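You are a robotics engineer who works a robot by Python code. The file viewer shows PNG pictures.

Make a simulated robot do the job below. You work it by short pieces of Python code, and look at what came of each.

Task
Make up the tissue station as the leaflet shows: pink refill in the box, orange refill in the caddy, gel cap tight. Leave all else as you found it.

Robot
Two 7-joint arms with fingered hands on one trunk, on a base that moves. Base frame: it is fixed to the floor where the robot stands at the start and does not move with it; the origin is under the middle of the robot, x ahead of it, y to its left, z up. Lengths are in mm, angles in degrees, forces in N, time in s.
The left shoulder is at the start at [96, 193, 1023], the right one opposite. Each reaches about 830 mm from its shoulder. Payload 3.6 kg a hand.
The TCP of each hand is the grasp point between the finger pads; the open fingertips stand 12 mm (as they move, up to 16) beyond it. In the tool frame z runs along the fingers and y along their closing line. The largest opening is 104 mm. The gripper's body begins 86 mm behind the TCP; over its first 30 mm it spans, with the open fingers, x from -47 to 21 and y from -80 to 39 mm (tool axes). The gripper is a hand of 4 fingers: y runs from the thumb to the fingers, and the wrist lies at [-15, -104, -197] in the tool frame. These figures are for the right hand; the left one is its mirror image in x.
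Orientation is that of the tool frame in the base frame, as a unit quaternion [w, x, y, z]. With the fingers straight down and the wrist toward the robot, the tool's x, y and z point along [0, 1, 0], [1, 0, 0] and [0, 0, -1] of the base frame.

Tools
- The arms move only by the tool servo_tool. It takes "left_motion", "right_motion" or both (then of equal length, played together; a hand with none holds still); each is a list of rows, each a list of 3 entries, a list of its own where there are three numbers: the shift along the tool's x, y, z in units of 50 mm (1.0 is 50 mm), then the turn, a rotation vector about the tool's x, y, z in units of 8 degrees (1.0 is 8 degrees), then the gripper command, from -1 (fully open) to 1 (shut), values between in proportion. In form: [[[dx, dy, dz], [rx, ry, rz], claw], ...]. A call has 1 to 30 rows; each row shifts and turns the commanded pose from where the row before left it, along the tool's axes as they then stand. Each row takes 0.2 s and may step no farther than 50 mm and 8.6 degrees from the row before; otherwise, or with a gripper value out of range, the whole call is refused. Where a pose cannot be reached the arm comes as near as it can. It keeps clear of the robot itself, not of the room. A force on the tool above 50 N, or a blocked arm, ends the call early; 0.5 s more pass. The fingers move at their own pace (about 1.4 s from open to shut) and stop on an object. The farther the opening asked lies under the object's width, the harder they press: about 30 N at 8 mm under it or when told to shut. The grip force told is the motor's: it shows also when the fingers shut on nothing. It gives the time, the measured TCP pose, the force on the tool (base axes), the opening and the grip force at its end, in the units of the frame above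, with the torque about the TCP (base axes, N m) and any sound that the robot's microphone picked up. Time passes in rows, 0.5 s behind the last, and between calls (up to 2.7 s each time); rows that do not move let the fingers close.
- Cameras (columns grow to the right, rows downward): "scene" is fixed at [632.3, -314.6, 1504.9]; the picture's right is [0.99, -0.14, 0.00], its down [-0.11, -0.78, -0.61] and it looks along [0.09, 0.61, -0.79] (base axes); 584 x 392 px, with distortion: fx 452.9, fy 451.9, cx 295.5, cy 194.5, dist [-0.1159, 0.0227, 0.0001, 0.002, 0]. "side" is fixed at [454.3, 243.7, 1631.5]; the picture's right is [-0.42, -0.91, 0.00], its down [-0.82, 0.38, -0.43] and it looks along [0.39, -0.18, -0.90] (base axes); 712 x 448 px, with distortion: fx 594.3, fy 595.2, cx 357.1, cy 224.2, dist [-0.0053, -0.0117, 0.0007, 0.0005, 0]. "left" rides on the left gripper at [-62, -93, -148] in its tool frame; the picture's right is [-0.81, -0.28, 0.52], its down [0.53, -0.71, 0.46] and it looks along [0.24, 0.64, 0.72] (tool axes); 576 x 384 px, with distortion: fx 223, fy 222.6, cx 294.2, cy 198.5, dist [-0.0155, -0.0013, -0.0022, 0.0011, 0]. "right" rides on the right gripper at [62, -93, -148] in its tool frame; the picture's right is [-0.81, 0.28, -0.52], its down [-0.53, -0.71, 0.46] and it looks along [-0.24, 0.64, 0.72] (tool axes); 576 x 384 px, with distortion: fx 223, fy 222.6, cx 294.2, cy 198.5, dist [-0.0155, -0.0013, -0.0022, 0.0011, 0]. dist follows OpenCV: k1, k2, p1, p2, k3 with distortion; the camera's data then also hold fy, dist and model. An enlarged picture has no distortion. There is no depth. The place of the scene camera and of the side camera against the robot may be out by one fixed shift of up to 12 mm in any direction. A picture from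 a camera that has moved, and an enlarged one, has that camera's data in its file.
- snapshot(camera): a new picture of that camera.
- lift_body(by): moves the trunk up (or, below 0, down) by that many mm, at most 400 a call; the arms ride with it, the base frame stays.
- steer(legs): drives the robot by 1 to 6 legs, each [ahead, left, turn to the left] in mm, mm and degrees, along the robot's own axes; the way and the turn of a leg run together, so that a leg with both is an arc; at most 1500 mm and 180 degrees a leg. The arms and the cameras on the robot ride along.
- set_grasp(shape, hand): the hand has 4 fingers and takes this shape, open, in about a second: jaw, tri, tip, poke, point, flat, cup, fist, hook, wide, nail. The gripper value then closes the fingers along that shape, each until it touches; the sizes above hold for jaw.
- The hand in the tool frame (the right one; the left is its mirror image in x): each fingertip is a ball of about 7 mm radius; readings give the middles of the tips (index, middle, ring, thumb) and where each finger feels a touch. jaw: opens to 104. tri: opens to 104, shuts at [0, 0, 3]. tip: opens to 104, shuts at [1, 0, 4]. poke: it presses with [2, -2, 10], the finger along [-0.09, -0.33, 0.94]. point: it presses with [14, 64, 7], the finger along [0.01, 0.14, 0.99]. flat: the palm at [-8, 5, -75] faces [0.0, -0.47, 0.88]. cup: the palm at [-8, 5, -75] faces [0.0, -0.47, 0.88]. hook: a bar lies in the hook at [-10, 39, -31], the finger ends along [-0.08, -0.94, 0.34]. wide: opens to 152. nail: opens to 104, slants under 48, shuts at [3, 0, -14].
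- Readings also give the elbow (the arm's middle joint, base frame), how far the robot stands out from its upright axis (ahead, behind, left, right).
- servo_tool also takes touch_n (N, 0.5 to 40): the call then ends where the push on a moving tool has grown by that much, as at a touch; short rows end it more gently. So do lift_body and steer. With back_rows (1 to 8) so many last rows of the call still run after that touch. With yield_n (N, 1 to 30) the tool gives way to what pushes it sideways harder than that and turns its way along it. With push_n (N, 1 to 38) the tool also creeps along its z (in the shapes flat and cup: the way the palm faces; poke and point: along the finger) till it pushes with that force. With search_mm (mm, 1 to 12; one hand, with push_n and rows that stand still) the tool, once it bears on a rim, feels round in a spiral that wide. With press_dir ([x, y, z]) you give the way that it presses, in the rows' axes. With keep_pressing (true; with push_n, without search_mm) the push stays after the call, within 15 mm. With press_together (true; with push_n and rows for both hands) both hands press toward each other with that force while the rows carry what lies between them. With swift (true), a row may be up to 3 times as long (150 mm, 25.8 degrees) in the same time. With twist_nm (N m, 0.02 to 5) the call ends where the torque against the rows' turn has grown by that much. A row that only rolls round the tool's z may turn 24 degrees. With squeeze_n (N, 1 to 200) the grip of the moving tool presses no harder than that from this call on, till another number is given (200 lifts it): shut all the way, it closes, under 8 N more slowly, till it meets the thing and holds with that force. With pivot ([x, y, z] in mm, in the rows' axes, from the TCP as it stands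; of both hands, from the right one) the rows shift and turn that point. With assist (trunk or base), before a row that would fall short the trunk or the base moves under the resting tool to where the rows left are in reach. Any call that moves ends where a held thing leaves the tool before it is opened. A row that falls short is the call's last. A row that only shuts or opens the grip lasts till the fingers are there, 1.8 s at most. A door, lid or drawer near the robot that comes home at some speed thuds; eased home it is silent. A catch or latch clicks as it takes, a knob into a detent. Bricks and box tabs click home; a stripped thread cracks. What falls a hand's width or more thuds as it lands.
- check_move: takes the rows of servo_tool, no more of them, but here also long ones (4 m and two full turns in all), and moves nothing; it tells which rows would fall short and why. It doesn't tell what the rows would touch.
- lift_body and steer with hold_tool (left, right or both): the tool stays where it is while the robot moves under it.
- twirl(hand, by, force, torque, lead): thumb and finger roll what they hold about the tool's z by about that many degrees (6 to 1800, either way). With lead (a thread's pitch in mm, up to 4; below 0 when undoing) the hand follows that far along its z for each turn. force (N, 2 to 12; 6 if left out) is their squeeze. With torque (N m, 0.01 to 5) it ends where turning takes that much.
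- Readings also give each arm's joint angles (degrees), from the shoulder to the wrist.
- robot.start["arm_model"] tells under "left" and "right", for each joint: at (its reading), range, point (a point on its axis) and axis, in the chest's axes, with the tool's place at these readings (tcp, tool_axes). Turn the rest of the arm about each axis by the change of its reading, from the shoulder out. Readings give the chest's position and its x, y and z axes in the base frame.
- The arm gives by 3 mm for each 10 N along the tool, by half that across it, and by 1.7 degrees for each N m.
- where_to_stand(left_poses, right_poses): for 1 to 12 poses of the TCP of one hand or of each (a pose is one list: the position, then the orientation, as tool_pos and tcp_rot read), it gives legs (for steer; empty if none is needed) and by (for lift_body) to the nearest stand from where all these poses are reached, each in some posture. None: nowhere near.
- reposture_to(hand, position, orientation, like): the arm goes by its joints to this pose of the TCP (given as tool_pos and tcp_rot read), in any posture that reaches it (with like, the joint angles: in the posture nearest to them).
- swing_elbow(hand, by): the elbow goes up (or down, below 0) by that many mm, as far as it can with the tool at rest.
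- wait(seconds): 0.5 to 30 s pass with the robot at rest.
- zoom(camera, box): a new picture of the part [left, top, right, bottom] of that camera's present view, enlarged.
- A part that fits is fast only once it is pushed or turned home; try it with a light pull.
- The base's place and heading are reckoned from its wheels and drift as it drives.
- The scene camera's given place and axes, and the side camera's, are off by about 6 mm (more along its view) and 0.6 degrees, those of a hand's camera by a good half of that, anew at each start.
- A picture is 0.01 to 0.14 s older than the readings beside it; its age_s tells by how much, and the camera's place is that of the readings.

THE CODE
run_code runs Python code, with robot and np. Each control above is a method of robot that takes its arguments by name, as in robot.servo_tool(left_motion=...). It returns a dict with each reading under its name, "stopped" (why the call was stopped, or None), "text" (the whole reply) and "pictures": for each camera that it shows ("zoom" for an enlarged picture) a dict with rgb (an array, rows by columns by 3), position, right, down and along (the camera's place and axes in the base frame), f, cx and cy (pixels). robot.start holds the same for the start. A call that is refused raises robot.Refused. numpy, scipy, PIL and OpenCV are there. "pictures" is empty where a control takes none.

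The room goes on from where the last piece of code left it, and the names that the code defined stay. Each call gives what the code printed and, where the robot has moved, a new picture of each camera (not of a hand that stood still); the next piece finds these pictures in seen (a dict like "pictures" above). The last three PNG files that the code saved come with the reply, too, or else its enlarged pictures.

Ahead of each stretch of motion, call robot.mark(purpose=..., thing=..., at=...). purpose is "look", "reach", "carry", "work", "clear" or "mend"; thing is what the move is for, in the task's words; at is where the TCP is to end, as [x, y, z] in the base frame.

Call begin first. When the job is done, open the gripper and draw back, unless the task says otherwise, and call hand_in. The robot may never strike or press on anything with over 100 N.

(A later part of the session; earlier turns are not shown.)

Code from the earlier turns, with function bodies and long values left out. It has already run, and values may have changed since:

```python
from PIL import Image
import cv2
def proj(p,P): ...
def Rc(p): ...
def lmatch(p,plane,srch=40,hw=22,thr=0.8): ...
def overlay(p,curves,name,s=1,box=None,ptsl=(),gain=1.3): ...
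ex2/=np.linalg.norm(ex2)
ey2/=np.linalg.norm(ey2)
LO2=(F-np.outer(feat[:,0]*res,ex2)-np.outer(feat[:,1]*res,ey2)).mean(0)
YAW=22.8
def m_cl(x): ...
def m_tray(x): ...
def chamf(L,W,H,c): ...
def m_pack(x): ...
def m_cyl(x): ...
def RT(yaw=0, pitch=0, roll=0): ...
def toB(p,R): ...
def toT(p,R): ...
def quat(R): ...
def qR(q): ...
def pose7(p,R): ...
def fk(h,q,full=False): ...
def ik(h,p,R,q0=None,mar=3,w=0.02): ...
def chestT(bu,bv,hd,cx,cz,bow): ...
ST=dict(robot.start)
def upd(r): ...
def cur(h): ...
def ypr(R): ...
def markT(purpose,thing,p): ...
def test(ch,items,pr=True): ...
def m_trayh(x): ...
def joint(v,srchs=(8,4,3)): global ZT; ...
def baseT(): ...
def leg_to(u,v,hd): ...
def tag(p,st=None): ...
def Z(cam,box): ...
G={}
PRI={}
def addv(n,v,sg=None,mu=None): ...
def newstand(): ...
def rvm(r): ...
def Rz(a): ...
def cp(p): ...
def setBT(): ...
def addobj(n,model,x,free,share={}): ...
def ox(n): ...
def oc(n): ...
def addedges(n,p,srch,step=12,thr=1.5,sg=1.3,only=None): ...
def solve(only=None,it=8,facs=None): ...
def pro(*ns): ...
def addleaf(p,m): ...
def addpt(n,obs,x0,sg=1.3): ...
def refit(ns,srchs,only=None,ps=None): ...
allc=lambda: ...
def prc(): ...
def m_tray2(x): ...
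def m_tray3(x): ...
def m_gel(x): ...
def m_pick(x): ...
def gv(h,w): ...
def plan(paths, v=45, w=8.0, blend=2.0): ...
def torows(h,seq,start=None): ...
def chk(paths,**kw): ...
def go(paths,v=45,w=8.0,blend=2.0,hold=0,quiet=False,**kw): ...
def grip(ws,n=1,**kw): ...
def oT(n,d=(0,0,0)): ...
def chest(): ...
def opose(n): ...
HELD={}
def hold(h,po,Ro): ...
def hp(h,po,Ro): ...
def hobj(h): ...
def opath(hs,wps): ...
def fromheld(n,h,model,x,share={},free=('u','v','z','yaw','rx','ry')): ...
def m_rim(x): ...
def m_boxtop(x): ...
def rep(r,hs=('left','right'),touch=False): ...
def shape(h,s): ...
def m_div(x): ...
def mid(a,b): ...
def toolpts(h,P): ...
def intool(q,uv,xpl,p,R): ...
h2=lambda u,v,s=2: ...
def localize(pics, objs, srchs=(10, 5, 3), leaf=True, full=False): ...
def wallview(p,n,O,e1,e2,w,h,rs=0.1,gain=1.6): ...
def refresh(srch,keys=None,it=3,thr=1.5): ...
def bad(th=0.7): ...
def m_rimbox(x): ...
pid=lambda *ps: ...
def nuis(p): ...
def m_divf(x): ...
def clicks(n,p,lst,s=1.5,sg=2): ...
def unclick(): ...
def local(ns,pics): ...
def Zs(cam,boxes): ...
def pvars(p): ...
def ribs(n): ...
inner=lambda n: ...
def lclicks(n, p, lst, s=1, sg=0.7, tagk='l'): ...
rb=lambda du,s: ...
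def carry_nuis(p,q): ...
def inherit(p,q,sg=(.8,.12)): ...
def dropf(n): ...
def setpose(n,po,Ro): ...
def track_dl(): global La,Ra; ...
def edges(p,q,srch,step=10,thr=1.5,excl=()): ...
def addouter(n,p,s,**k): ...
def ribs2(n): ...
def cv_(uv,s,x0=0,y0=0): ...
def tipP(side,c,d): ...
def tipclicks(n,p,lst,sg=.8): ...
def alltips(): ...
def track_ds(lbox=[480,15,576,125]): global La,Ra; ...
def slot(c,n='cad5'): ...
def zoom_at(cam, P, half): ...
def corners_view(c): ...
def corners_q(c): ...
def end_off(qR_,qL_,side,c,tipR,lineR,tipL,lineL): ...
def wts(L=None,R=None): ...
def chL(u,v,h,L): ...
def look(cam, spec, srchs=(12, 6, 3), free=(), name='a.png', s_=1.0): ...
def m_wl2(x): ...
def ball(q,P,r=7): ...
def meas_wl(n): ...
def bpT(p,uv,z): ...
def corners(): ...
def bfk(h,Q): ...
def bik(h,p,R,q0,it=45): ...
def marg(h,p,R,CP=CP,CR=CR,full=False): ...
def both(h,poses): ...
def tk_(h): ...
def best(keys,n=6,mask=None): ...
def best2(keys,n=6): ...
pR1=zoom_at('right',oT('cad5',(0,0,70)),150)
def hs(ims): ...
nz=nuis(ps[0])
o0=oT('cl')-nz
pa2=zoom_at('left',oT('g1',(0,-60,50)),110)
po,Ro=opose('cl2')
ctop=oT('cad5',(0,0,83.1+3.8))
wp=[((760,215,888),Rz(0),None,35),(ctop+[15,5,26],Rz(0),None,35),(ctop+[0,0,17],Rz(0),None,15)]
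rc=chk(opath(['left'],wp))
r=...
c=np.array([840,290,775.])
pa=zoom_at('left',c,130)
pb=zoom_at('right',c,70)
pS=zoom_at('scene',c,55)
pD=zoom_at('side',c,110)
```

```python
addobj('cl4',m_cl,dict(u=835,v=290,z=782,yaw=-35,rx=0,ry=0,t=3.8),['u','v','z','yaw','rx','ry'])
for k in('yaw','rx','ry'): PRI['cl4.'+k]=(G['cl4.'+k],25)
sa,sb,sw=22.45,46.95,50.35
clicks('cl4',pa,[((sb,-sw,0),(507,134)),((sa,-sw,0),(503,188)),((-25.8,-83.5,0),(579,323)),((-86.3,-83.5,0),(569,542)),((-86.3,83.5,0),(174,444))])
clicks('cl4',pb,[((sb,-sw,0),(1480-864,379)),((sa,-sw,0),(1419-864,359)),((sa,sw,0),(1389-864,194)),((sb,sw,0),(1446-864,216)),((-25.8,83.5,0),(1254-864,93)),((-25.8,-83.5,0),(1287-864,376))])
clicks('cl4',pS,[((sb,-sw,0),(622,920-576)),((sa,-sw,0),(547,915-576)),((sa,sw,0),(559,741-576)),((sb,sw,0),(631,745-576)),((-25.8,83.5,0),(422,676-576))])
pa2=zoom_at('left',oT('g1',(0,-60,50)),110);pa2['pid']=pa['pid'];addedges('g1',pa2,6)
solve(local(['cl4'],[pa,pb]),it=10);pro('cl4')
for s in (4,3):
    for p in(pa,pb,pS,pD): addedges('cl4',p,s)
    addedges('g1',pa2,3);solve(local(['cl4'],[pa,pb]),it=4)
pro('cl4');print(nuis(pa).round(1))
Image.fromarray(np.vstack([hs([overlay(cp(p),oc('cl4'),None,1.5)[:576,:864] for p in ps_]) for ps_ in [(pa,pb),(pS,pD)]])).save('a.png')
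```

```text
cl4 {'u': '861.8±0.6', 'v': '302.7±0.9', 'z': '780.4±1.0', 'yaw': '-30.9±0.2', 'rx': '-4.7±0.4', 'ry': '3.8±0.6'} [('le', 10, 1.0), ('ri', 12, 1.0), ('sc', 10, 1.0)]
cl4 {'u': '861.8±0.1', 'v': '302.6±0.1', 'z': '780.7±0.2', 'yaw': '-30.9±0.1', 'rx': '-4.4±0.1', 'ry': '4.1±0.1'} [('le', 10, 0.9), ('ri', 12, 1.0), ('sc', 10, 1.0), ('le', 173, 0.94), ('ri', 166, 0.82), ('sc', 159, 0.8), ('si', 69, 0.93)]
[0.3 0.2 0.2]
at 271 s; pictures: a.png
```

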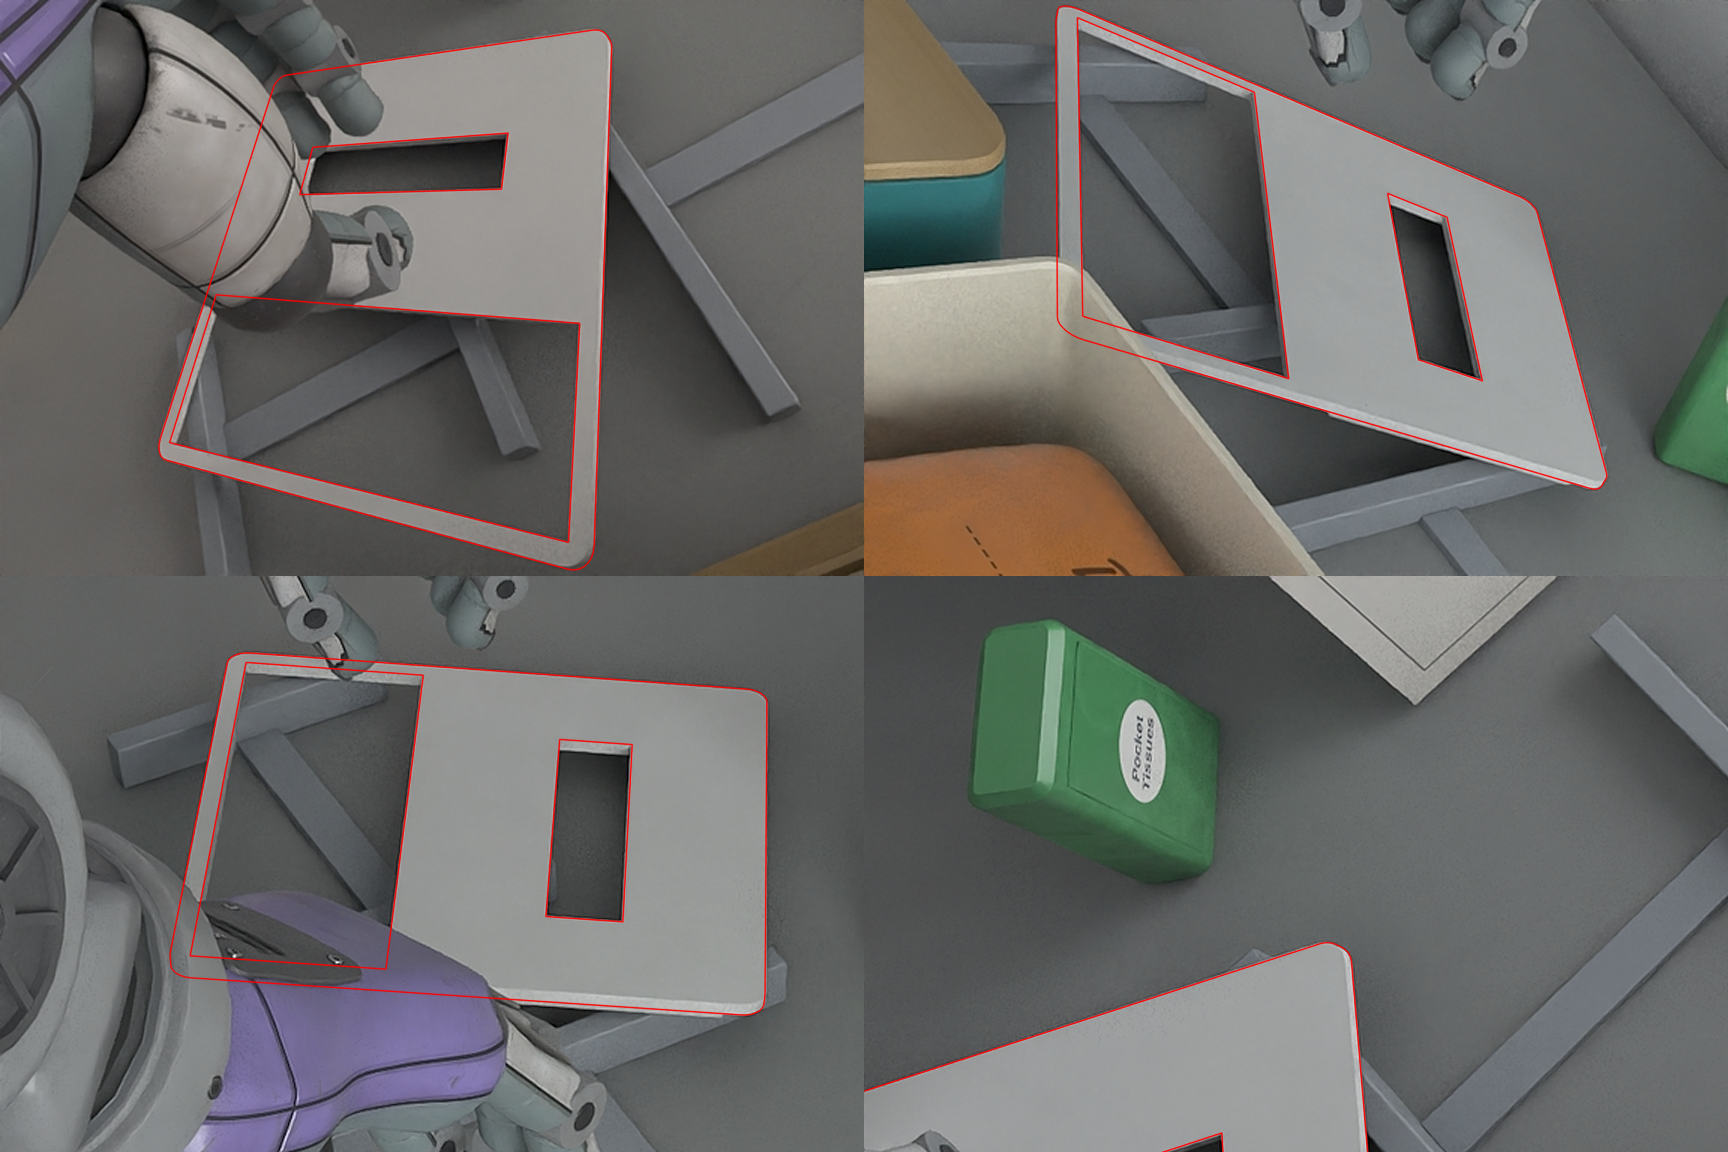

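```python
po,Ro=opose('cl4')
f=lambda uv:((np.array(uv)+.5)/1.5-.5)
for nm,p,uv in [('bar L at edge',pa,(452,319)),('bar R at edge',pa,(477,321)),('bar L end',pa,(504,455)),('bar R end',pa,(531,446)),('cross far',pa,(425,319)),('cross near',pa,(462,345)),('cross far2',pa,(222,428))]:
    for z in (774,762):
        P=bpT(p,f(uv),z);print(nm,z,P.round(1),(Ro.T@(P-po)).round(1))
for uv in [(1145-864,322),(1272-864,303),(1152-864,337),(1275-864,320)]:
    P=bpT(pb,f(uv),774);print('R',P.round(1),(Ro.T@(P-po)).round(1))
```

```text
bar L at edge 774 [823.4 288.3 774. ] [-25.  -31.4 -11. ]
bar L at edge 762 [827.9 291.7 762. ] [-22.1 -25.2 -22.4]
bar R at edge 774 [818.4 279.7 774. ] [-24.8 -41.3 -11.8]
bar R at edge 762 [822.7 282.7 762. ] [-21.8 -35.6 -23.2]
bar L end 774 [775.6 289.1 774. ] [-66.2 -55.1 -15.8]
bar L end 762 [778.  292.5 762. ] [-65.1 -50.  -27.4]
bar R end 774 [774.6 279.3 774. ] [-62.1 -64.  -16.2]
bar R end 762 [776.9 282.3 762. ] [-60.8 -59.3 -27.8]
cross far 774 [828.2 298.4 774. ] [-26.1 -20.3 -10.2]
cross far 762 [832.9 302.2 762. ] [-23.2 -13.7 -21.6]
cross near 774 [813.3 288.5 774. ] [-33.7 -36.4 -12. ]
cross near 762 [817.3 291.9 762. ] [-31.1 -30.5 -23.4]
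cross far2 774 [828.1 396.8 774. ] [-76.8  64.   -7.5]
cross far2 762 [832.8 405.  762. ] [-76.1  74.4 -18.7]
R [776.1 288.  774. ] [-65.2 -55.8 -15.8]
R [824.6 289.2 774. ] [-24.4 -29.9 -10.9]
R [774.6 281.6 774. ] [-63.2 -62.  -16.1]
R [820.8 281.8 774. ] [-23.8 -38.3 -11.4]
at 271 s; pictures: none, as the robot has not moved
```

```python
Rg=Ro@RT(0,1,-3.5);pg=po+Ro@[-1.7,-4,2.5];print(pg,ypr(Rg))
markT('mend','white lid',pg)
r=go({'left':[(pg+Ro@[0,0,55],Rg,58,30),(pg+Ro@[0,0,21]-[1.5,0,0],Rg,58,15)]},blend=1.5,hold=1)
ps=look('left',[(po+[0,-20,0],190,['cl4'])],srchs=(10,5,3),s_=1.4)
def tipsin(n,nz,h='left'):
    p,R=cur(h);po,Ro=opose(n);return [(Ro.T@(p+nz+R@(np.array(t)+[0,0,3.3])-po)).round(1) for t in ST[h+'_fingertips']]
print(tipsin('cl4',nuis(ps[0])))
pb=zoom_at('right',po,45);inherit(pb,pR1);pS=zoom_at('scene',po,40)
def balls(nz,h='left',zo=3.3):
    p,R=cur(h);return [p+nz+R@(np.array(t)+[0,0,zo]) for t in ST[h+'_fingertips']]
def drawballs(p,B,s,curves=[]):
    a=overlay(cp(p),curves,None,s);q=cp(p)
    for b in B:
        bb=Rz(YAW)@b;uv=(proj(q,bb).ravel()+.5)*s-.5;rad=7*q['f']/np.dot(bb-q['position'],q['along'])*s
        cv2.circle(a,(int(uv[0]*16),int(uv[1]*16)),int(rad*16),(255,255,0),1,cv2.LINE_AA,4)
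    return a
Image.fromarray(hs([drawballs(p,balls(nuis(ps[0])),1.4,oc('cl4')) for p in(pb,pS)])).save('b.png')
```

```text
[858.6005263  300.16722561 783.66306541] [-30.5474588   -3.16434779  -7.86427867]
t 273.2 stopped: None
  left [860.9 302.3 806.2] ypr [-30.5  -3.3  -7.9] F [-0.6  0.  -1.3] M [-0.01 -0.01  0.  ] w 55.7 g 0.0 q [100, 67, -90, 92, 74, -39, 27]
nuis [ 1.3 -1.3 -0.3] [0.   0.3  0.07] [('cl4', 149, 0.89)]
[array([34.7, -9.6, 18.3]), array([34. ,  6.9, 17.7]), array([35.8, 23.8, 20.4]), array([-38.1,  -3.3,  18.4])]
at 273 s; pictures: scene, left, side, a.png, b.png
```

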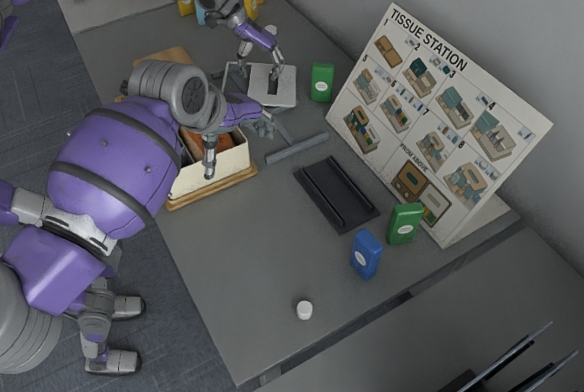

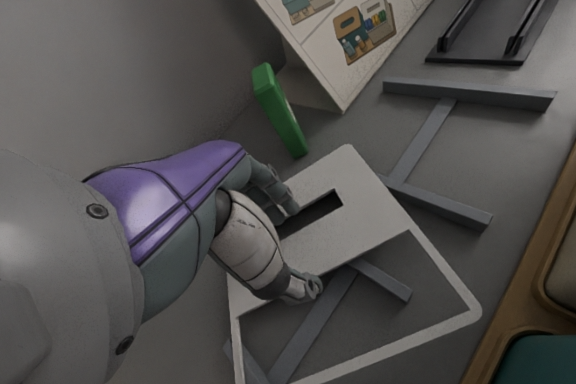

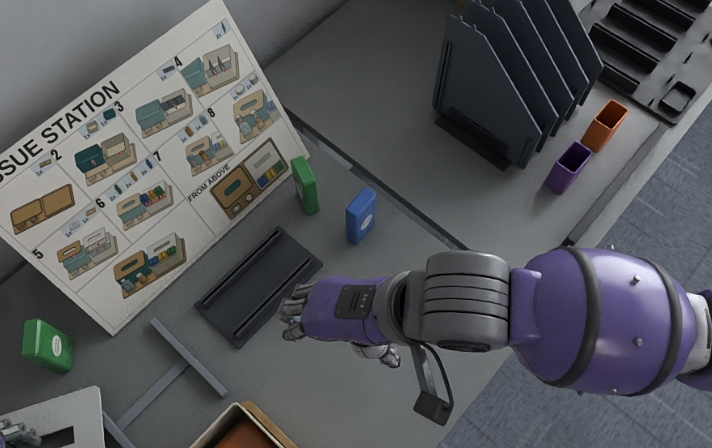

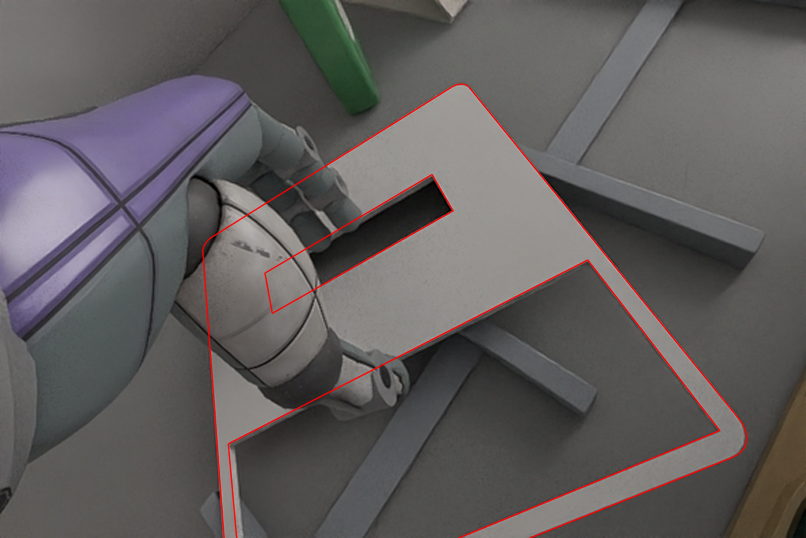

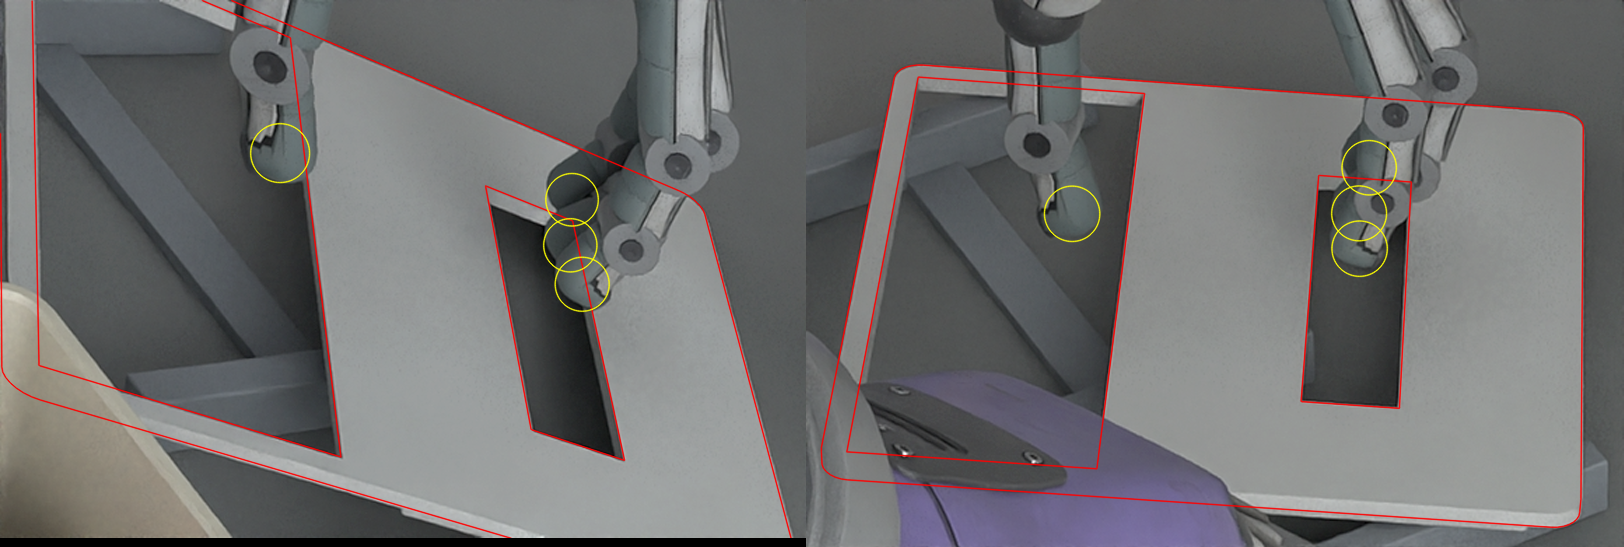

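```python
nz=nuis(ps[0]);p0,R0_=cur('left');pt=p0+Ro@[-0.3,0,-23]
r=go({'left':[(pt+Ro@[0,0,6],Rg,None,7),(pt,Rg,None,2.5)]},blend=0.5,hold=1,quiet=True,touch_n=2.5);rep(r,['left'],touch=True)
ps=look('left',[(po+[0,-20,0],190,['cl4'])],srchs=(5,3),name=None);nz=nuis(ps[0]);print(tipsin('cl4',nz))
pb=zoom_at('right',po,35);inherit(pb,pR1);pS=zoom_at('scene',po,30)
Image.fromarray(hs([drawballs(p,balls(nz),1.4,oc('cl4')) for p in(pb,pS)])).save('b.png')
```

```text
t 274.9 stopped: None
  left [858.1 301.5 783. ] ypr [-30.5  -3.3  -7.9] F [ 0.1 -0.5  0.4] M [-0.01  0.01  0.  ] w 55.7 g 0.1 q [98, 66, -90, 91, 72, -36, 28]
nuis [-0.  -1.4  1.3] [-0.04  0.26 -0.04] [('cl4', 148, 0.91)]
[array([ 33.2, -10.7,  -3.6]), array([32.5,  5.8, -4.2]), array([35.2, 22.5, -0.7]), array([-39.6,  -4.5,  -3.5])]
at 275 s; pictures: scene, left, side, b.png
```

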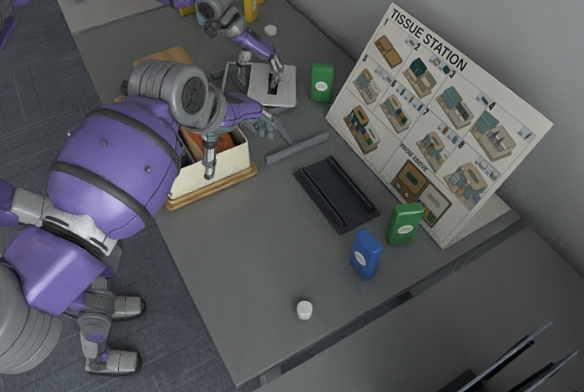

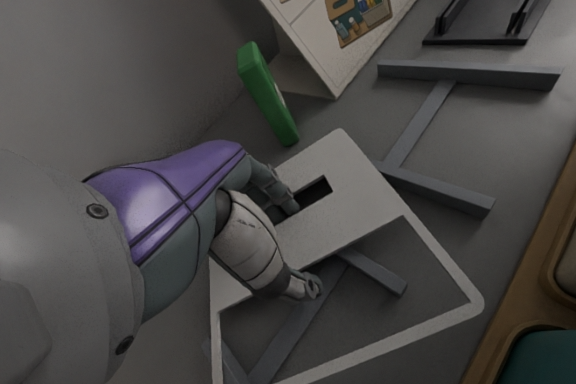

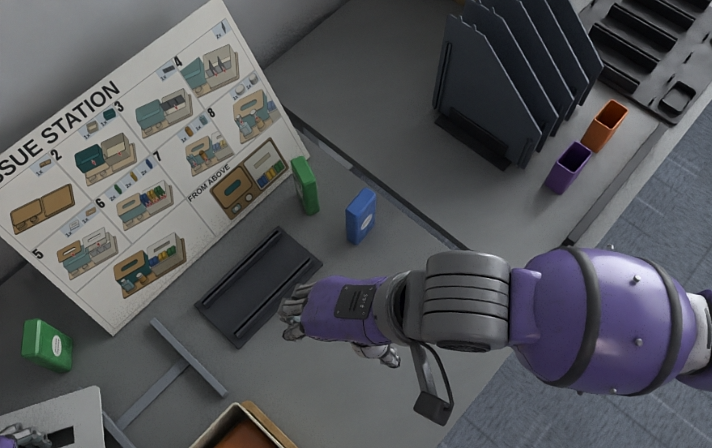

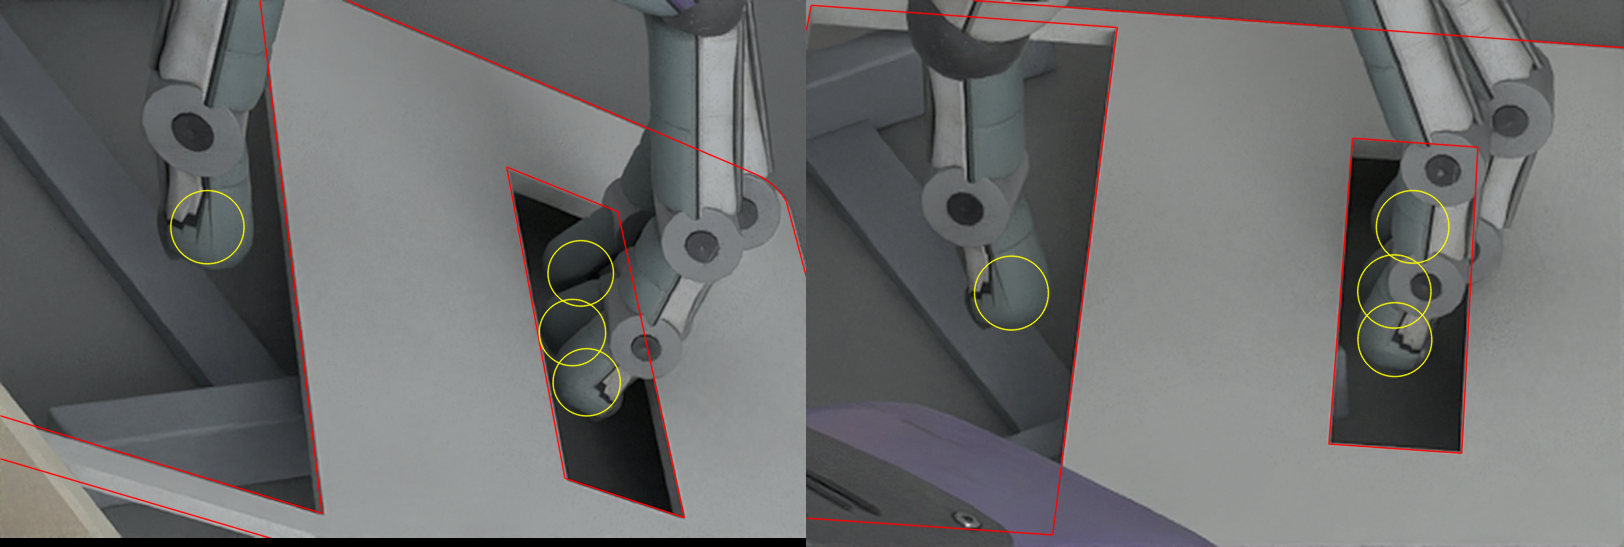

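```python
r=grip({'left':30},1,squeeze_n=7);rep(r,['left'],touch=True);print(ST['left_fingertips'])
p0,R0_=cur('left')
if 42<ST['left_width']<49:
    r=go({'left':[(p0+[0,0,8],R0_,None,4),(p0+[0,0,28],R0_,None,10)]},blend=1.0,quiet=True);rep(r,['left'],touch=True);print(ST['left_fingertips'])
hold('left',po-nz+(cur('left')[0]-p0),Ro)
def meas_cl(n,srchs=(10,5,3),big=False):
    fromheld(n,'left',m_cl,{'t':3.8});c=oT(n)
    pa=zoom_at('left',c+[0,-20,0],210);pb=zoom_at('right',c,75);inherit(pb,pR1);pS=zoom_at('scene',c,60)
    pa2=zoom_at('left',oT('g1',(0,-30,50)),90);pa2['pid']=pa['pid']
    for s in srchs:
        for p in(pa,pb,pS): addedges(n,p,s)
        addedges('g1',pa2,min(s,6));solve(local([n],[pa,pb]),it=4)
    pro(n);print(nuis(pa).round(1),tipsin(n,nuis(pa)))
    Image.fromarray(hs([drawballs(p,balls(nuis(pa)),1.1,oc(n)) for p in(pa,pb,pS)])).save('b.png');return pa
pa=meas_cl('cl5')
```

```text
t 276.0 stopped: None
  left [858.4 301.6 783.3] ypr [-30.5  -3.3  -7.9] F [ 1.6 -1.1  0.2] M [-0.04 -0.04  0.02] w 43.0 g 6.5 q [98, 66, -90, 91, 72, -36, 28]
t 276.0 stopped: None
  left [858.4 301.6 783.3] ypr [-30.5  -3.3  -7.9] F [ 1.6 -1.1  0.2] M [-0.04 -0.04  0.02] w 43.0 g 6.5 q [98, 66, -90, 91, 72, -36, 28]
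  > left_touch: [[-7.1, 24.6, 4.8], [10.6, 24.0, 3.6], [26.9, 22.9, -0.1], [0.4, -24.9, 3.2]]
[[-6.4, 29.6, 4.2], [11.6, 29.2, 4.1], [28.4, 29.1, 0.3], [-0.2, -29.1, 3.4]]
t 277.3 stopped: None
  left [857.6 300.1 811.2] ypr [-30.6  -3.4  -8. ] F [-0.8 -0.  -1.8] M [0.   0.03 0.02] w 42.5 g 7.0 q [100, 68, -89, 94, 73, -40, 28]
  > left_touch: [[-6.4, 24.2, 4.3], [10.9, 24.3, 4.5], [27.1, 23.8, 0.6], [0.6, -23.8, 3.2]]
[[-5.9, 29.2, 3.6], [11.6, 29.2, 4.1], [28.4, 29.1, 0.3], [-0.2, -29.1, 3.4]]
cl5 {'u': '860.0±0.1', 'v': '302.6±0.3', 'z': '806.7±0.2', 'yaw': '-28.7±0.1', 'rx': '-4.8±0.1', 'ry': '4.9±0.1'} [('le', 145, 0.9), ('ri', 168, 0.77), ('sc', 156, 0.76)]
[ 0.2  1.2 -0.9] [array([27.4, -9.9, -2.8]), array([28.1,  7.5, -4.2]), array([28.7, 24.5, -1.2]), array([-30.6,  -1.9,  -4.1])]
at 277 s; pictures: scene, left, side, b.png
```

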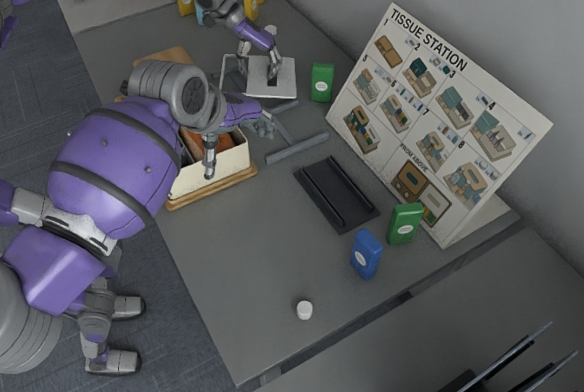

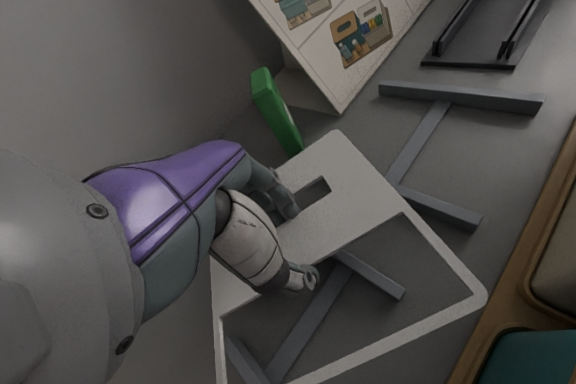

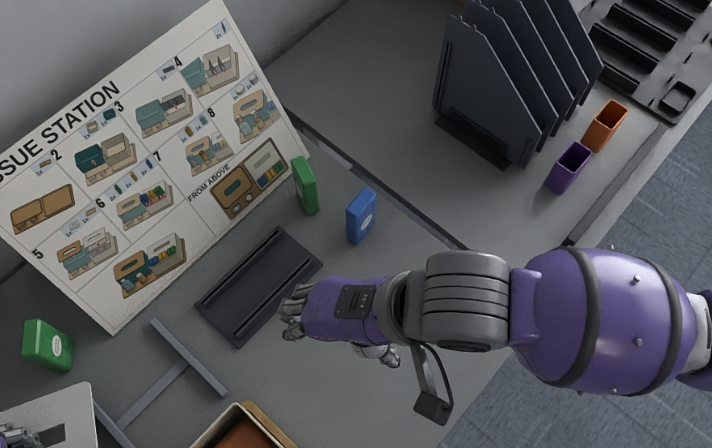

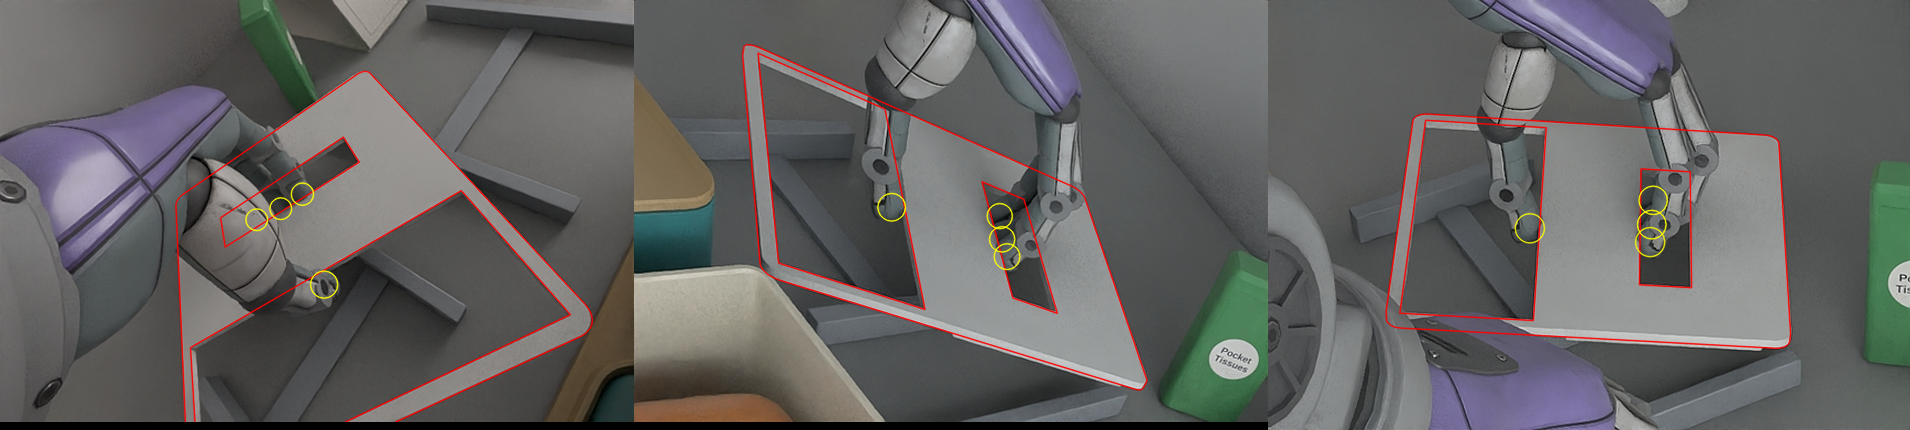

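```python
po,Ro=opose('cl5');hold('left',po-nuis(pa),Ro)
markT('carry','white lid',(623,147,858))
r=go(opath(['left'],[((855,298,850),Rz(-22)@rvm(np.radians([-2,2,0])),None,18),((835,275,880),Rz(-8),None,20),((810,250,882),Rz(0),None,20)]),w=5,blend=2,quiet=True);rep(r,['left'],touch=True);print(ST['left_fingertips'])
if not r.get('stopped'): pa=meas_cl('cl6')
```

```text
t 279.5 stopped: None
  left [807.6 248.1 884.1] ypr [-2.5  1.9 -2.9] F [-0.2  0.1 -1. ] M [0.   0.03 0.03] w 43.6 g 6.7 q [107, 63, -88, 119, 42, -77, 86]
  > left_touch: [[-6.6, 23.9, 4.3], [11.4, 23.4, 4.7], [26.9, 23.4, -0.5], [1.5, -24.3, 3.6]]
[[-5.9, 29.2, 3.6], [11.6, 29.2, 4.1], [28.4, 29.1, 0.3], [0.5, -30.6, 1.4]]
cl6 {'u': '811.7±0.2', 'v': '253.3±0.3', 'z': '878.9±0.3', 'yaw': '-1.8±0.1', 'rx': '-1.2±0.1', 'ry': '-0.3±0.1'} [('le', 148, 0.82), ('ri', 217, 0.87), ('sc', 167, 0.73)]
[ 1.   1.4 -1.3] [array([ 26.4, -10.4,  -2.1]), array([26.6,  7.1, -3.1]), array([26.7, 24. ,  0.1]), array([-33.4,  -3.2,  -1.7])]
at 279 s; pictures: scene, left, side, b.png
```

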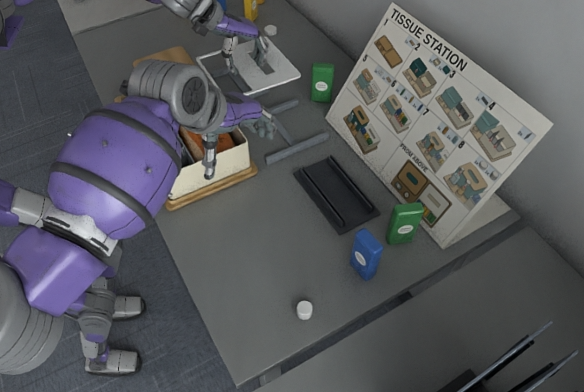

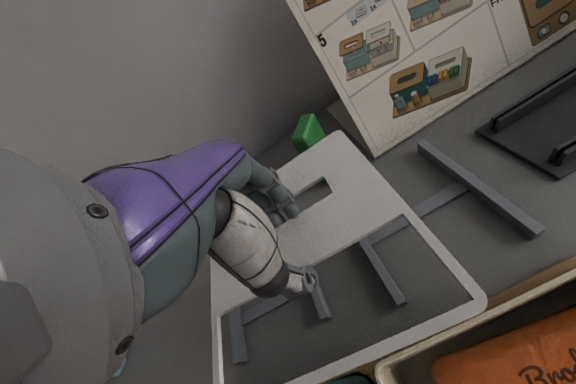

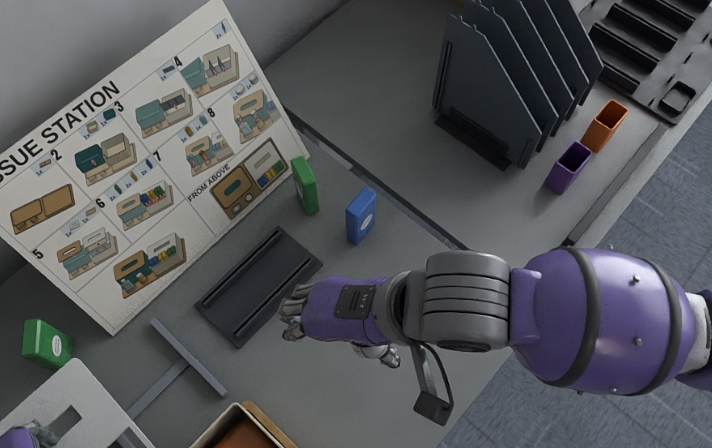

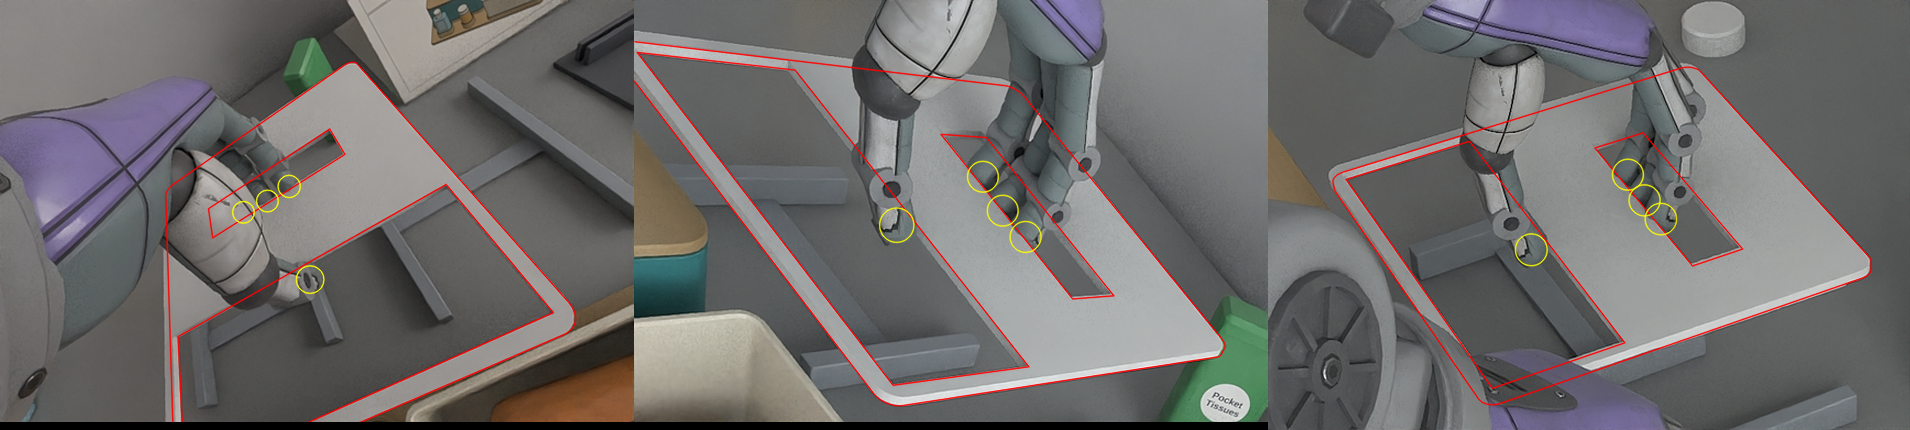

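```python
po,Ro=opose('cl6');hold('left',po-nuis(pa),Ro)
ex=np.array([1.3,0,1.0])
r=go(opath(['left'],[((720,175,880),Rz(0),None,30),(ctop+ex+[12,2,20],Rz(0),None,30),(ctop+ex+[0,0,13],Rz(0),None,12)]),w=5,blend=2,quiet=True);rep(r,['left'],touch=True);print(ST['left_fingertips'])
def meas_cl2(n,srchs=(8,5,3)):
    fromheld(n,'left',m_cl,{'t':3.8});c=oT(n)
    pa=zoom_at('left',c+[-10,-10,-10],260);pb=zoom_at('right',c+[-10,0,-25],150);inherit(pb,pR1)
    pa2=zoom_at('left',(1000,0,850),130);pa2['pid']=pa['pid']
    m=lmatch(cp(pa2),(LO2,ex2,ey2),thr=0.75)
    if len(m)>=8: addleaf(pa2,m)
    for s in srchs:
        for p in(pa,pb): addedges(n,p,s)
        solve(local([n],[pa]),it=4)
    pro(n);print(len(m),nuis(pa).round(1),tipsin(n,nuis(pa)))
    Image.fromarray(hs([overlay(cp(p),oc(n)+oc('cad5'),None,1.5) for p in(pa,pb)])).save('b.png');return pa,pb
if not r.get('stopped'): pa,pb=meas_cl2('cl7')
```

```text
t 281.9 stopped: None
  left [624.1 145.9 872.1] ypr [-0.4  1.2 -1.7] F [ 0.9 -0.4 -1.2] M [-0.   -0.01 -0.02] w 43.7 g 7.4 q [109, 34, -97, 137, 42, -110, 124]
  > left_touch: [[-6.1, 24.1, 4.1], [10.9, 23.3, 3.8], [27.3, 22.7, 0.0], [1.3, -24.3, 3.1]]
[[-5.9, 29.2, 3.6], [11.6, 29.2, 4.1], [28.4, 29.1, 0.3], [-0.1, -29.8, 2.6]]
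cl7 {'u': '625.1±0.1', 'v': '151.0±0.3', 'z': '868.1±0.4', 'yaw': '1.9±0.1', 'rx': '1.1±0.2', 'ry': '0.1±0.2'} [('le', 132, 0.76), ('ri', 183, 0.84)]
22 [ 1.4 -0.1  0.9] [array([ 29.2, -12.4,  -0.9]), array([29.9,  5. , -2.3]), array([30.4, 22. ,  0.7]), array([-29.5,  -4.3,  -1.6])]
at 282 s; pictures: scene, left, side, b.png
```

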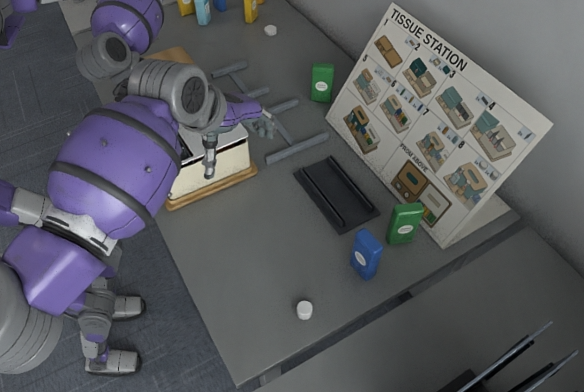

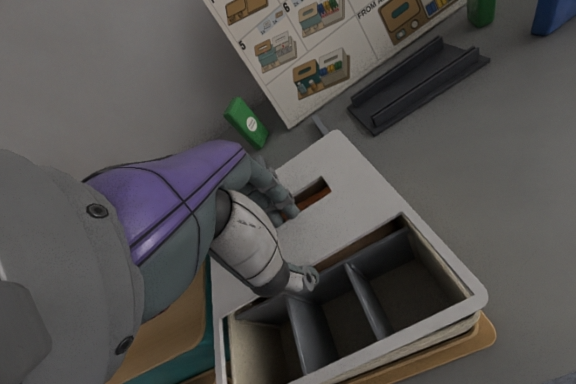

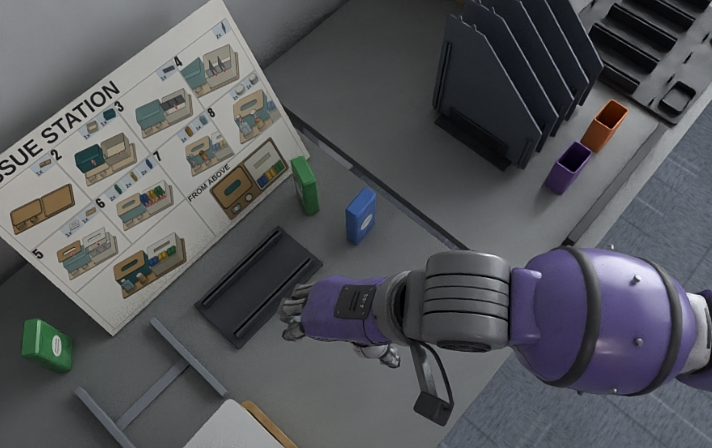

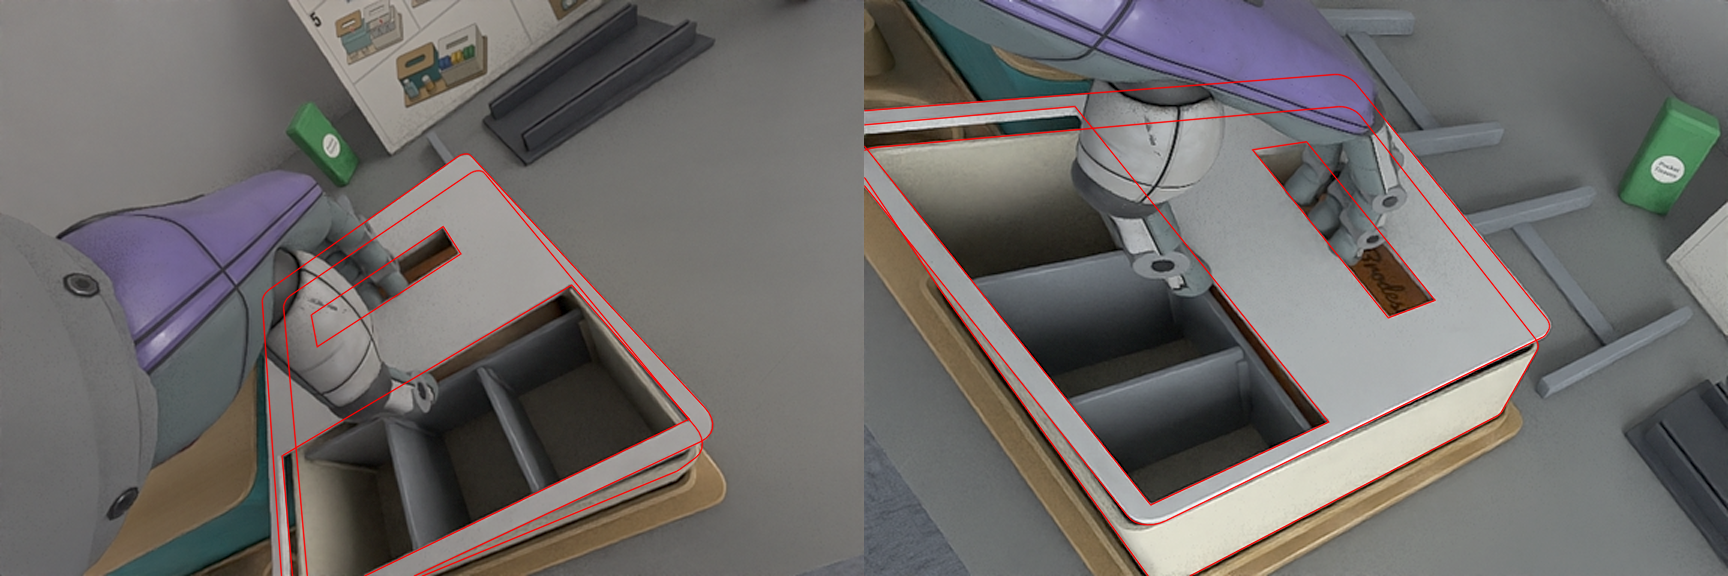

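```python
def cad_corners(n,zz=88):
    ps=[];o=[]
    for cam,d,hf in [('left',(-85,-82,zz-8),55),('left',(-50,85,zz),55),('side',(85,-82,zz-15),55),('right',(-85,-82,zz),35),('right',(85,-82,zz),35),('scene',(85,-82,zz-10),22)]:
        p=zoom_at(cam,oT('cad5',d),hf)
        if cam=='left': p['pid']=pa['pid']
        if cam=='right': p['pid']=pb['pid']
        ps.append(p);a=overlay(cp(p),(oc(n)+oc('cad5')) if n else [],None,1,gain=1.3);o.append(cv2.resize(a,(576,int(a.shape[0]*576/a.shape[1]))))
    Image.fromarray(np.vstack([hs(o[:3]),hs(o[3:])])).save('a.png');return ps
pcs=cad_corners('cl7')
```

```text
at 282 s; pictures: a.png
```

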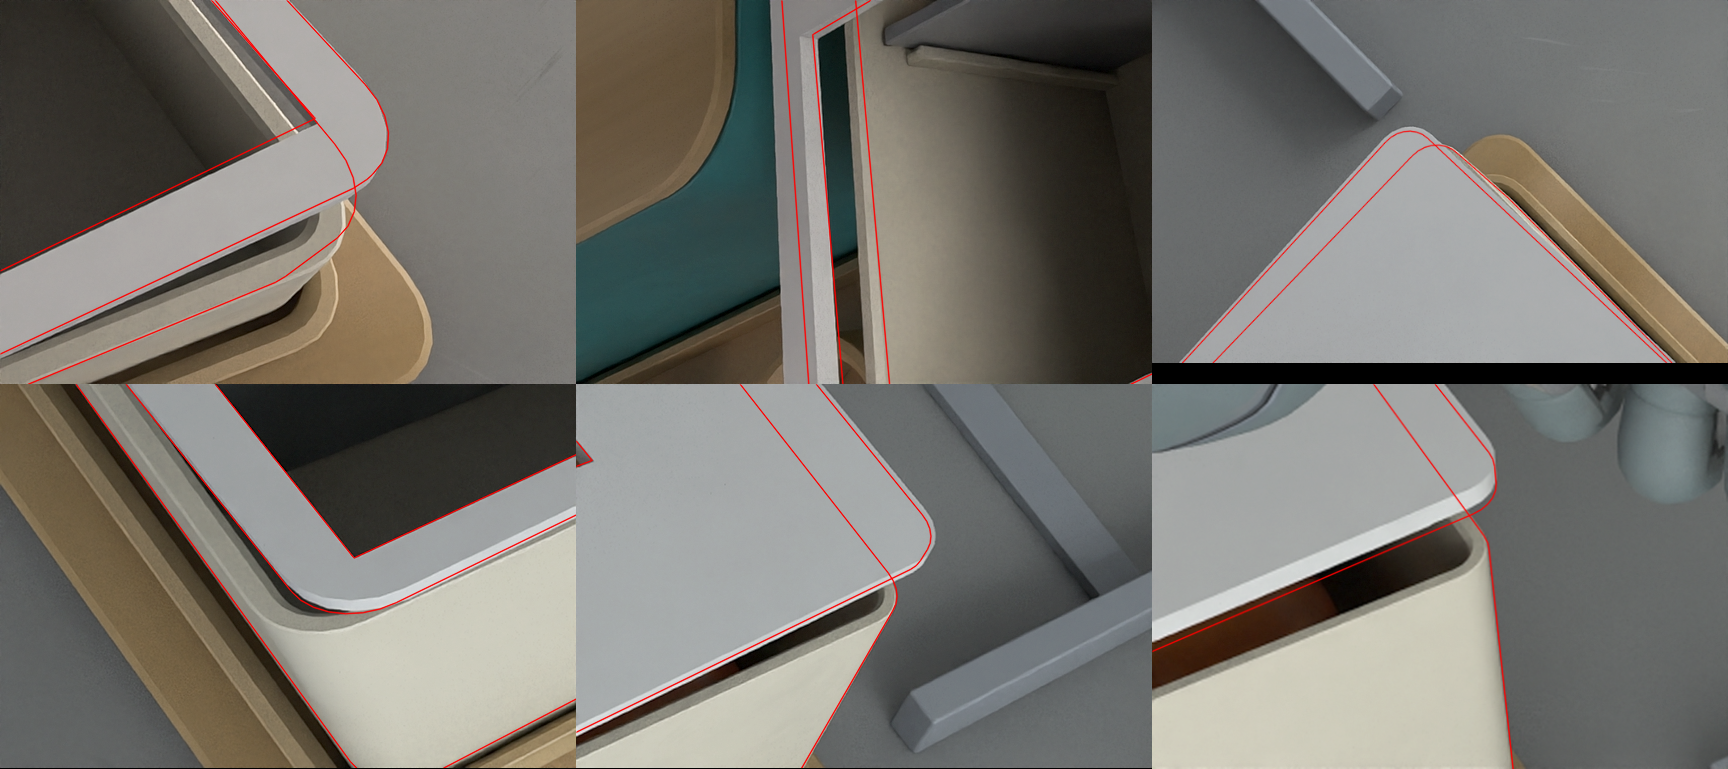

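```python
po,Ro=opose('cl7');hold('left',po,Ro)
r=go(opath(['left'],[(ctop+[0,0.6,7],Rz(0),None,4)]),blend=1,quiet=True,touch_n=2);rep(r,['left'],touch=True)
pa,pb=meas_cl2('cl8',(5,3));pcs=cad_corners(None)
```

```text
t 282.9 stopped: None
  left [624.9 149.1 866.5] ypr [-2.1  1.5 -2.8] F [ 0.1  0.3 -1.1] M [0.03 0.01 0.02] w 43.7 g 6.7 q [112, 35, -102, 138, 40, -105, 126]
  > left_touch: [[-6.0, 24.7, 3.4], [11.0, 22.9, 3.4], [27.1, 23.5, 0.0], [1.1, -24.4, 2.8]]
cl8 {'u': '625.0±0.1', 'v': '152.0±0.3', 'z': '862.3±0.4', 'yaw': '0.2±0.1', 'rx': '0.6±0.2', 'ry': '0.2±0.2'} [('le', 130, 0.82), ('ri', 171, 0.72)]
22 [1.2 0.3 0.8] [array([ 30.2, -10. ,  -0.6]), array([30.9,  7.4, -2.1]), array([31.4, 24.4,  0.7]), array([-28.5,  -1.9,  -1.8])]
at 283 s; pictures: scene, left, side, b.png, a.png
```

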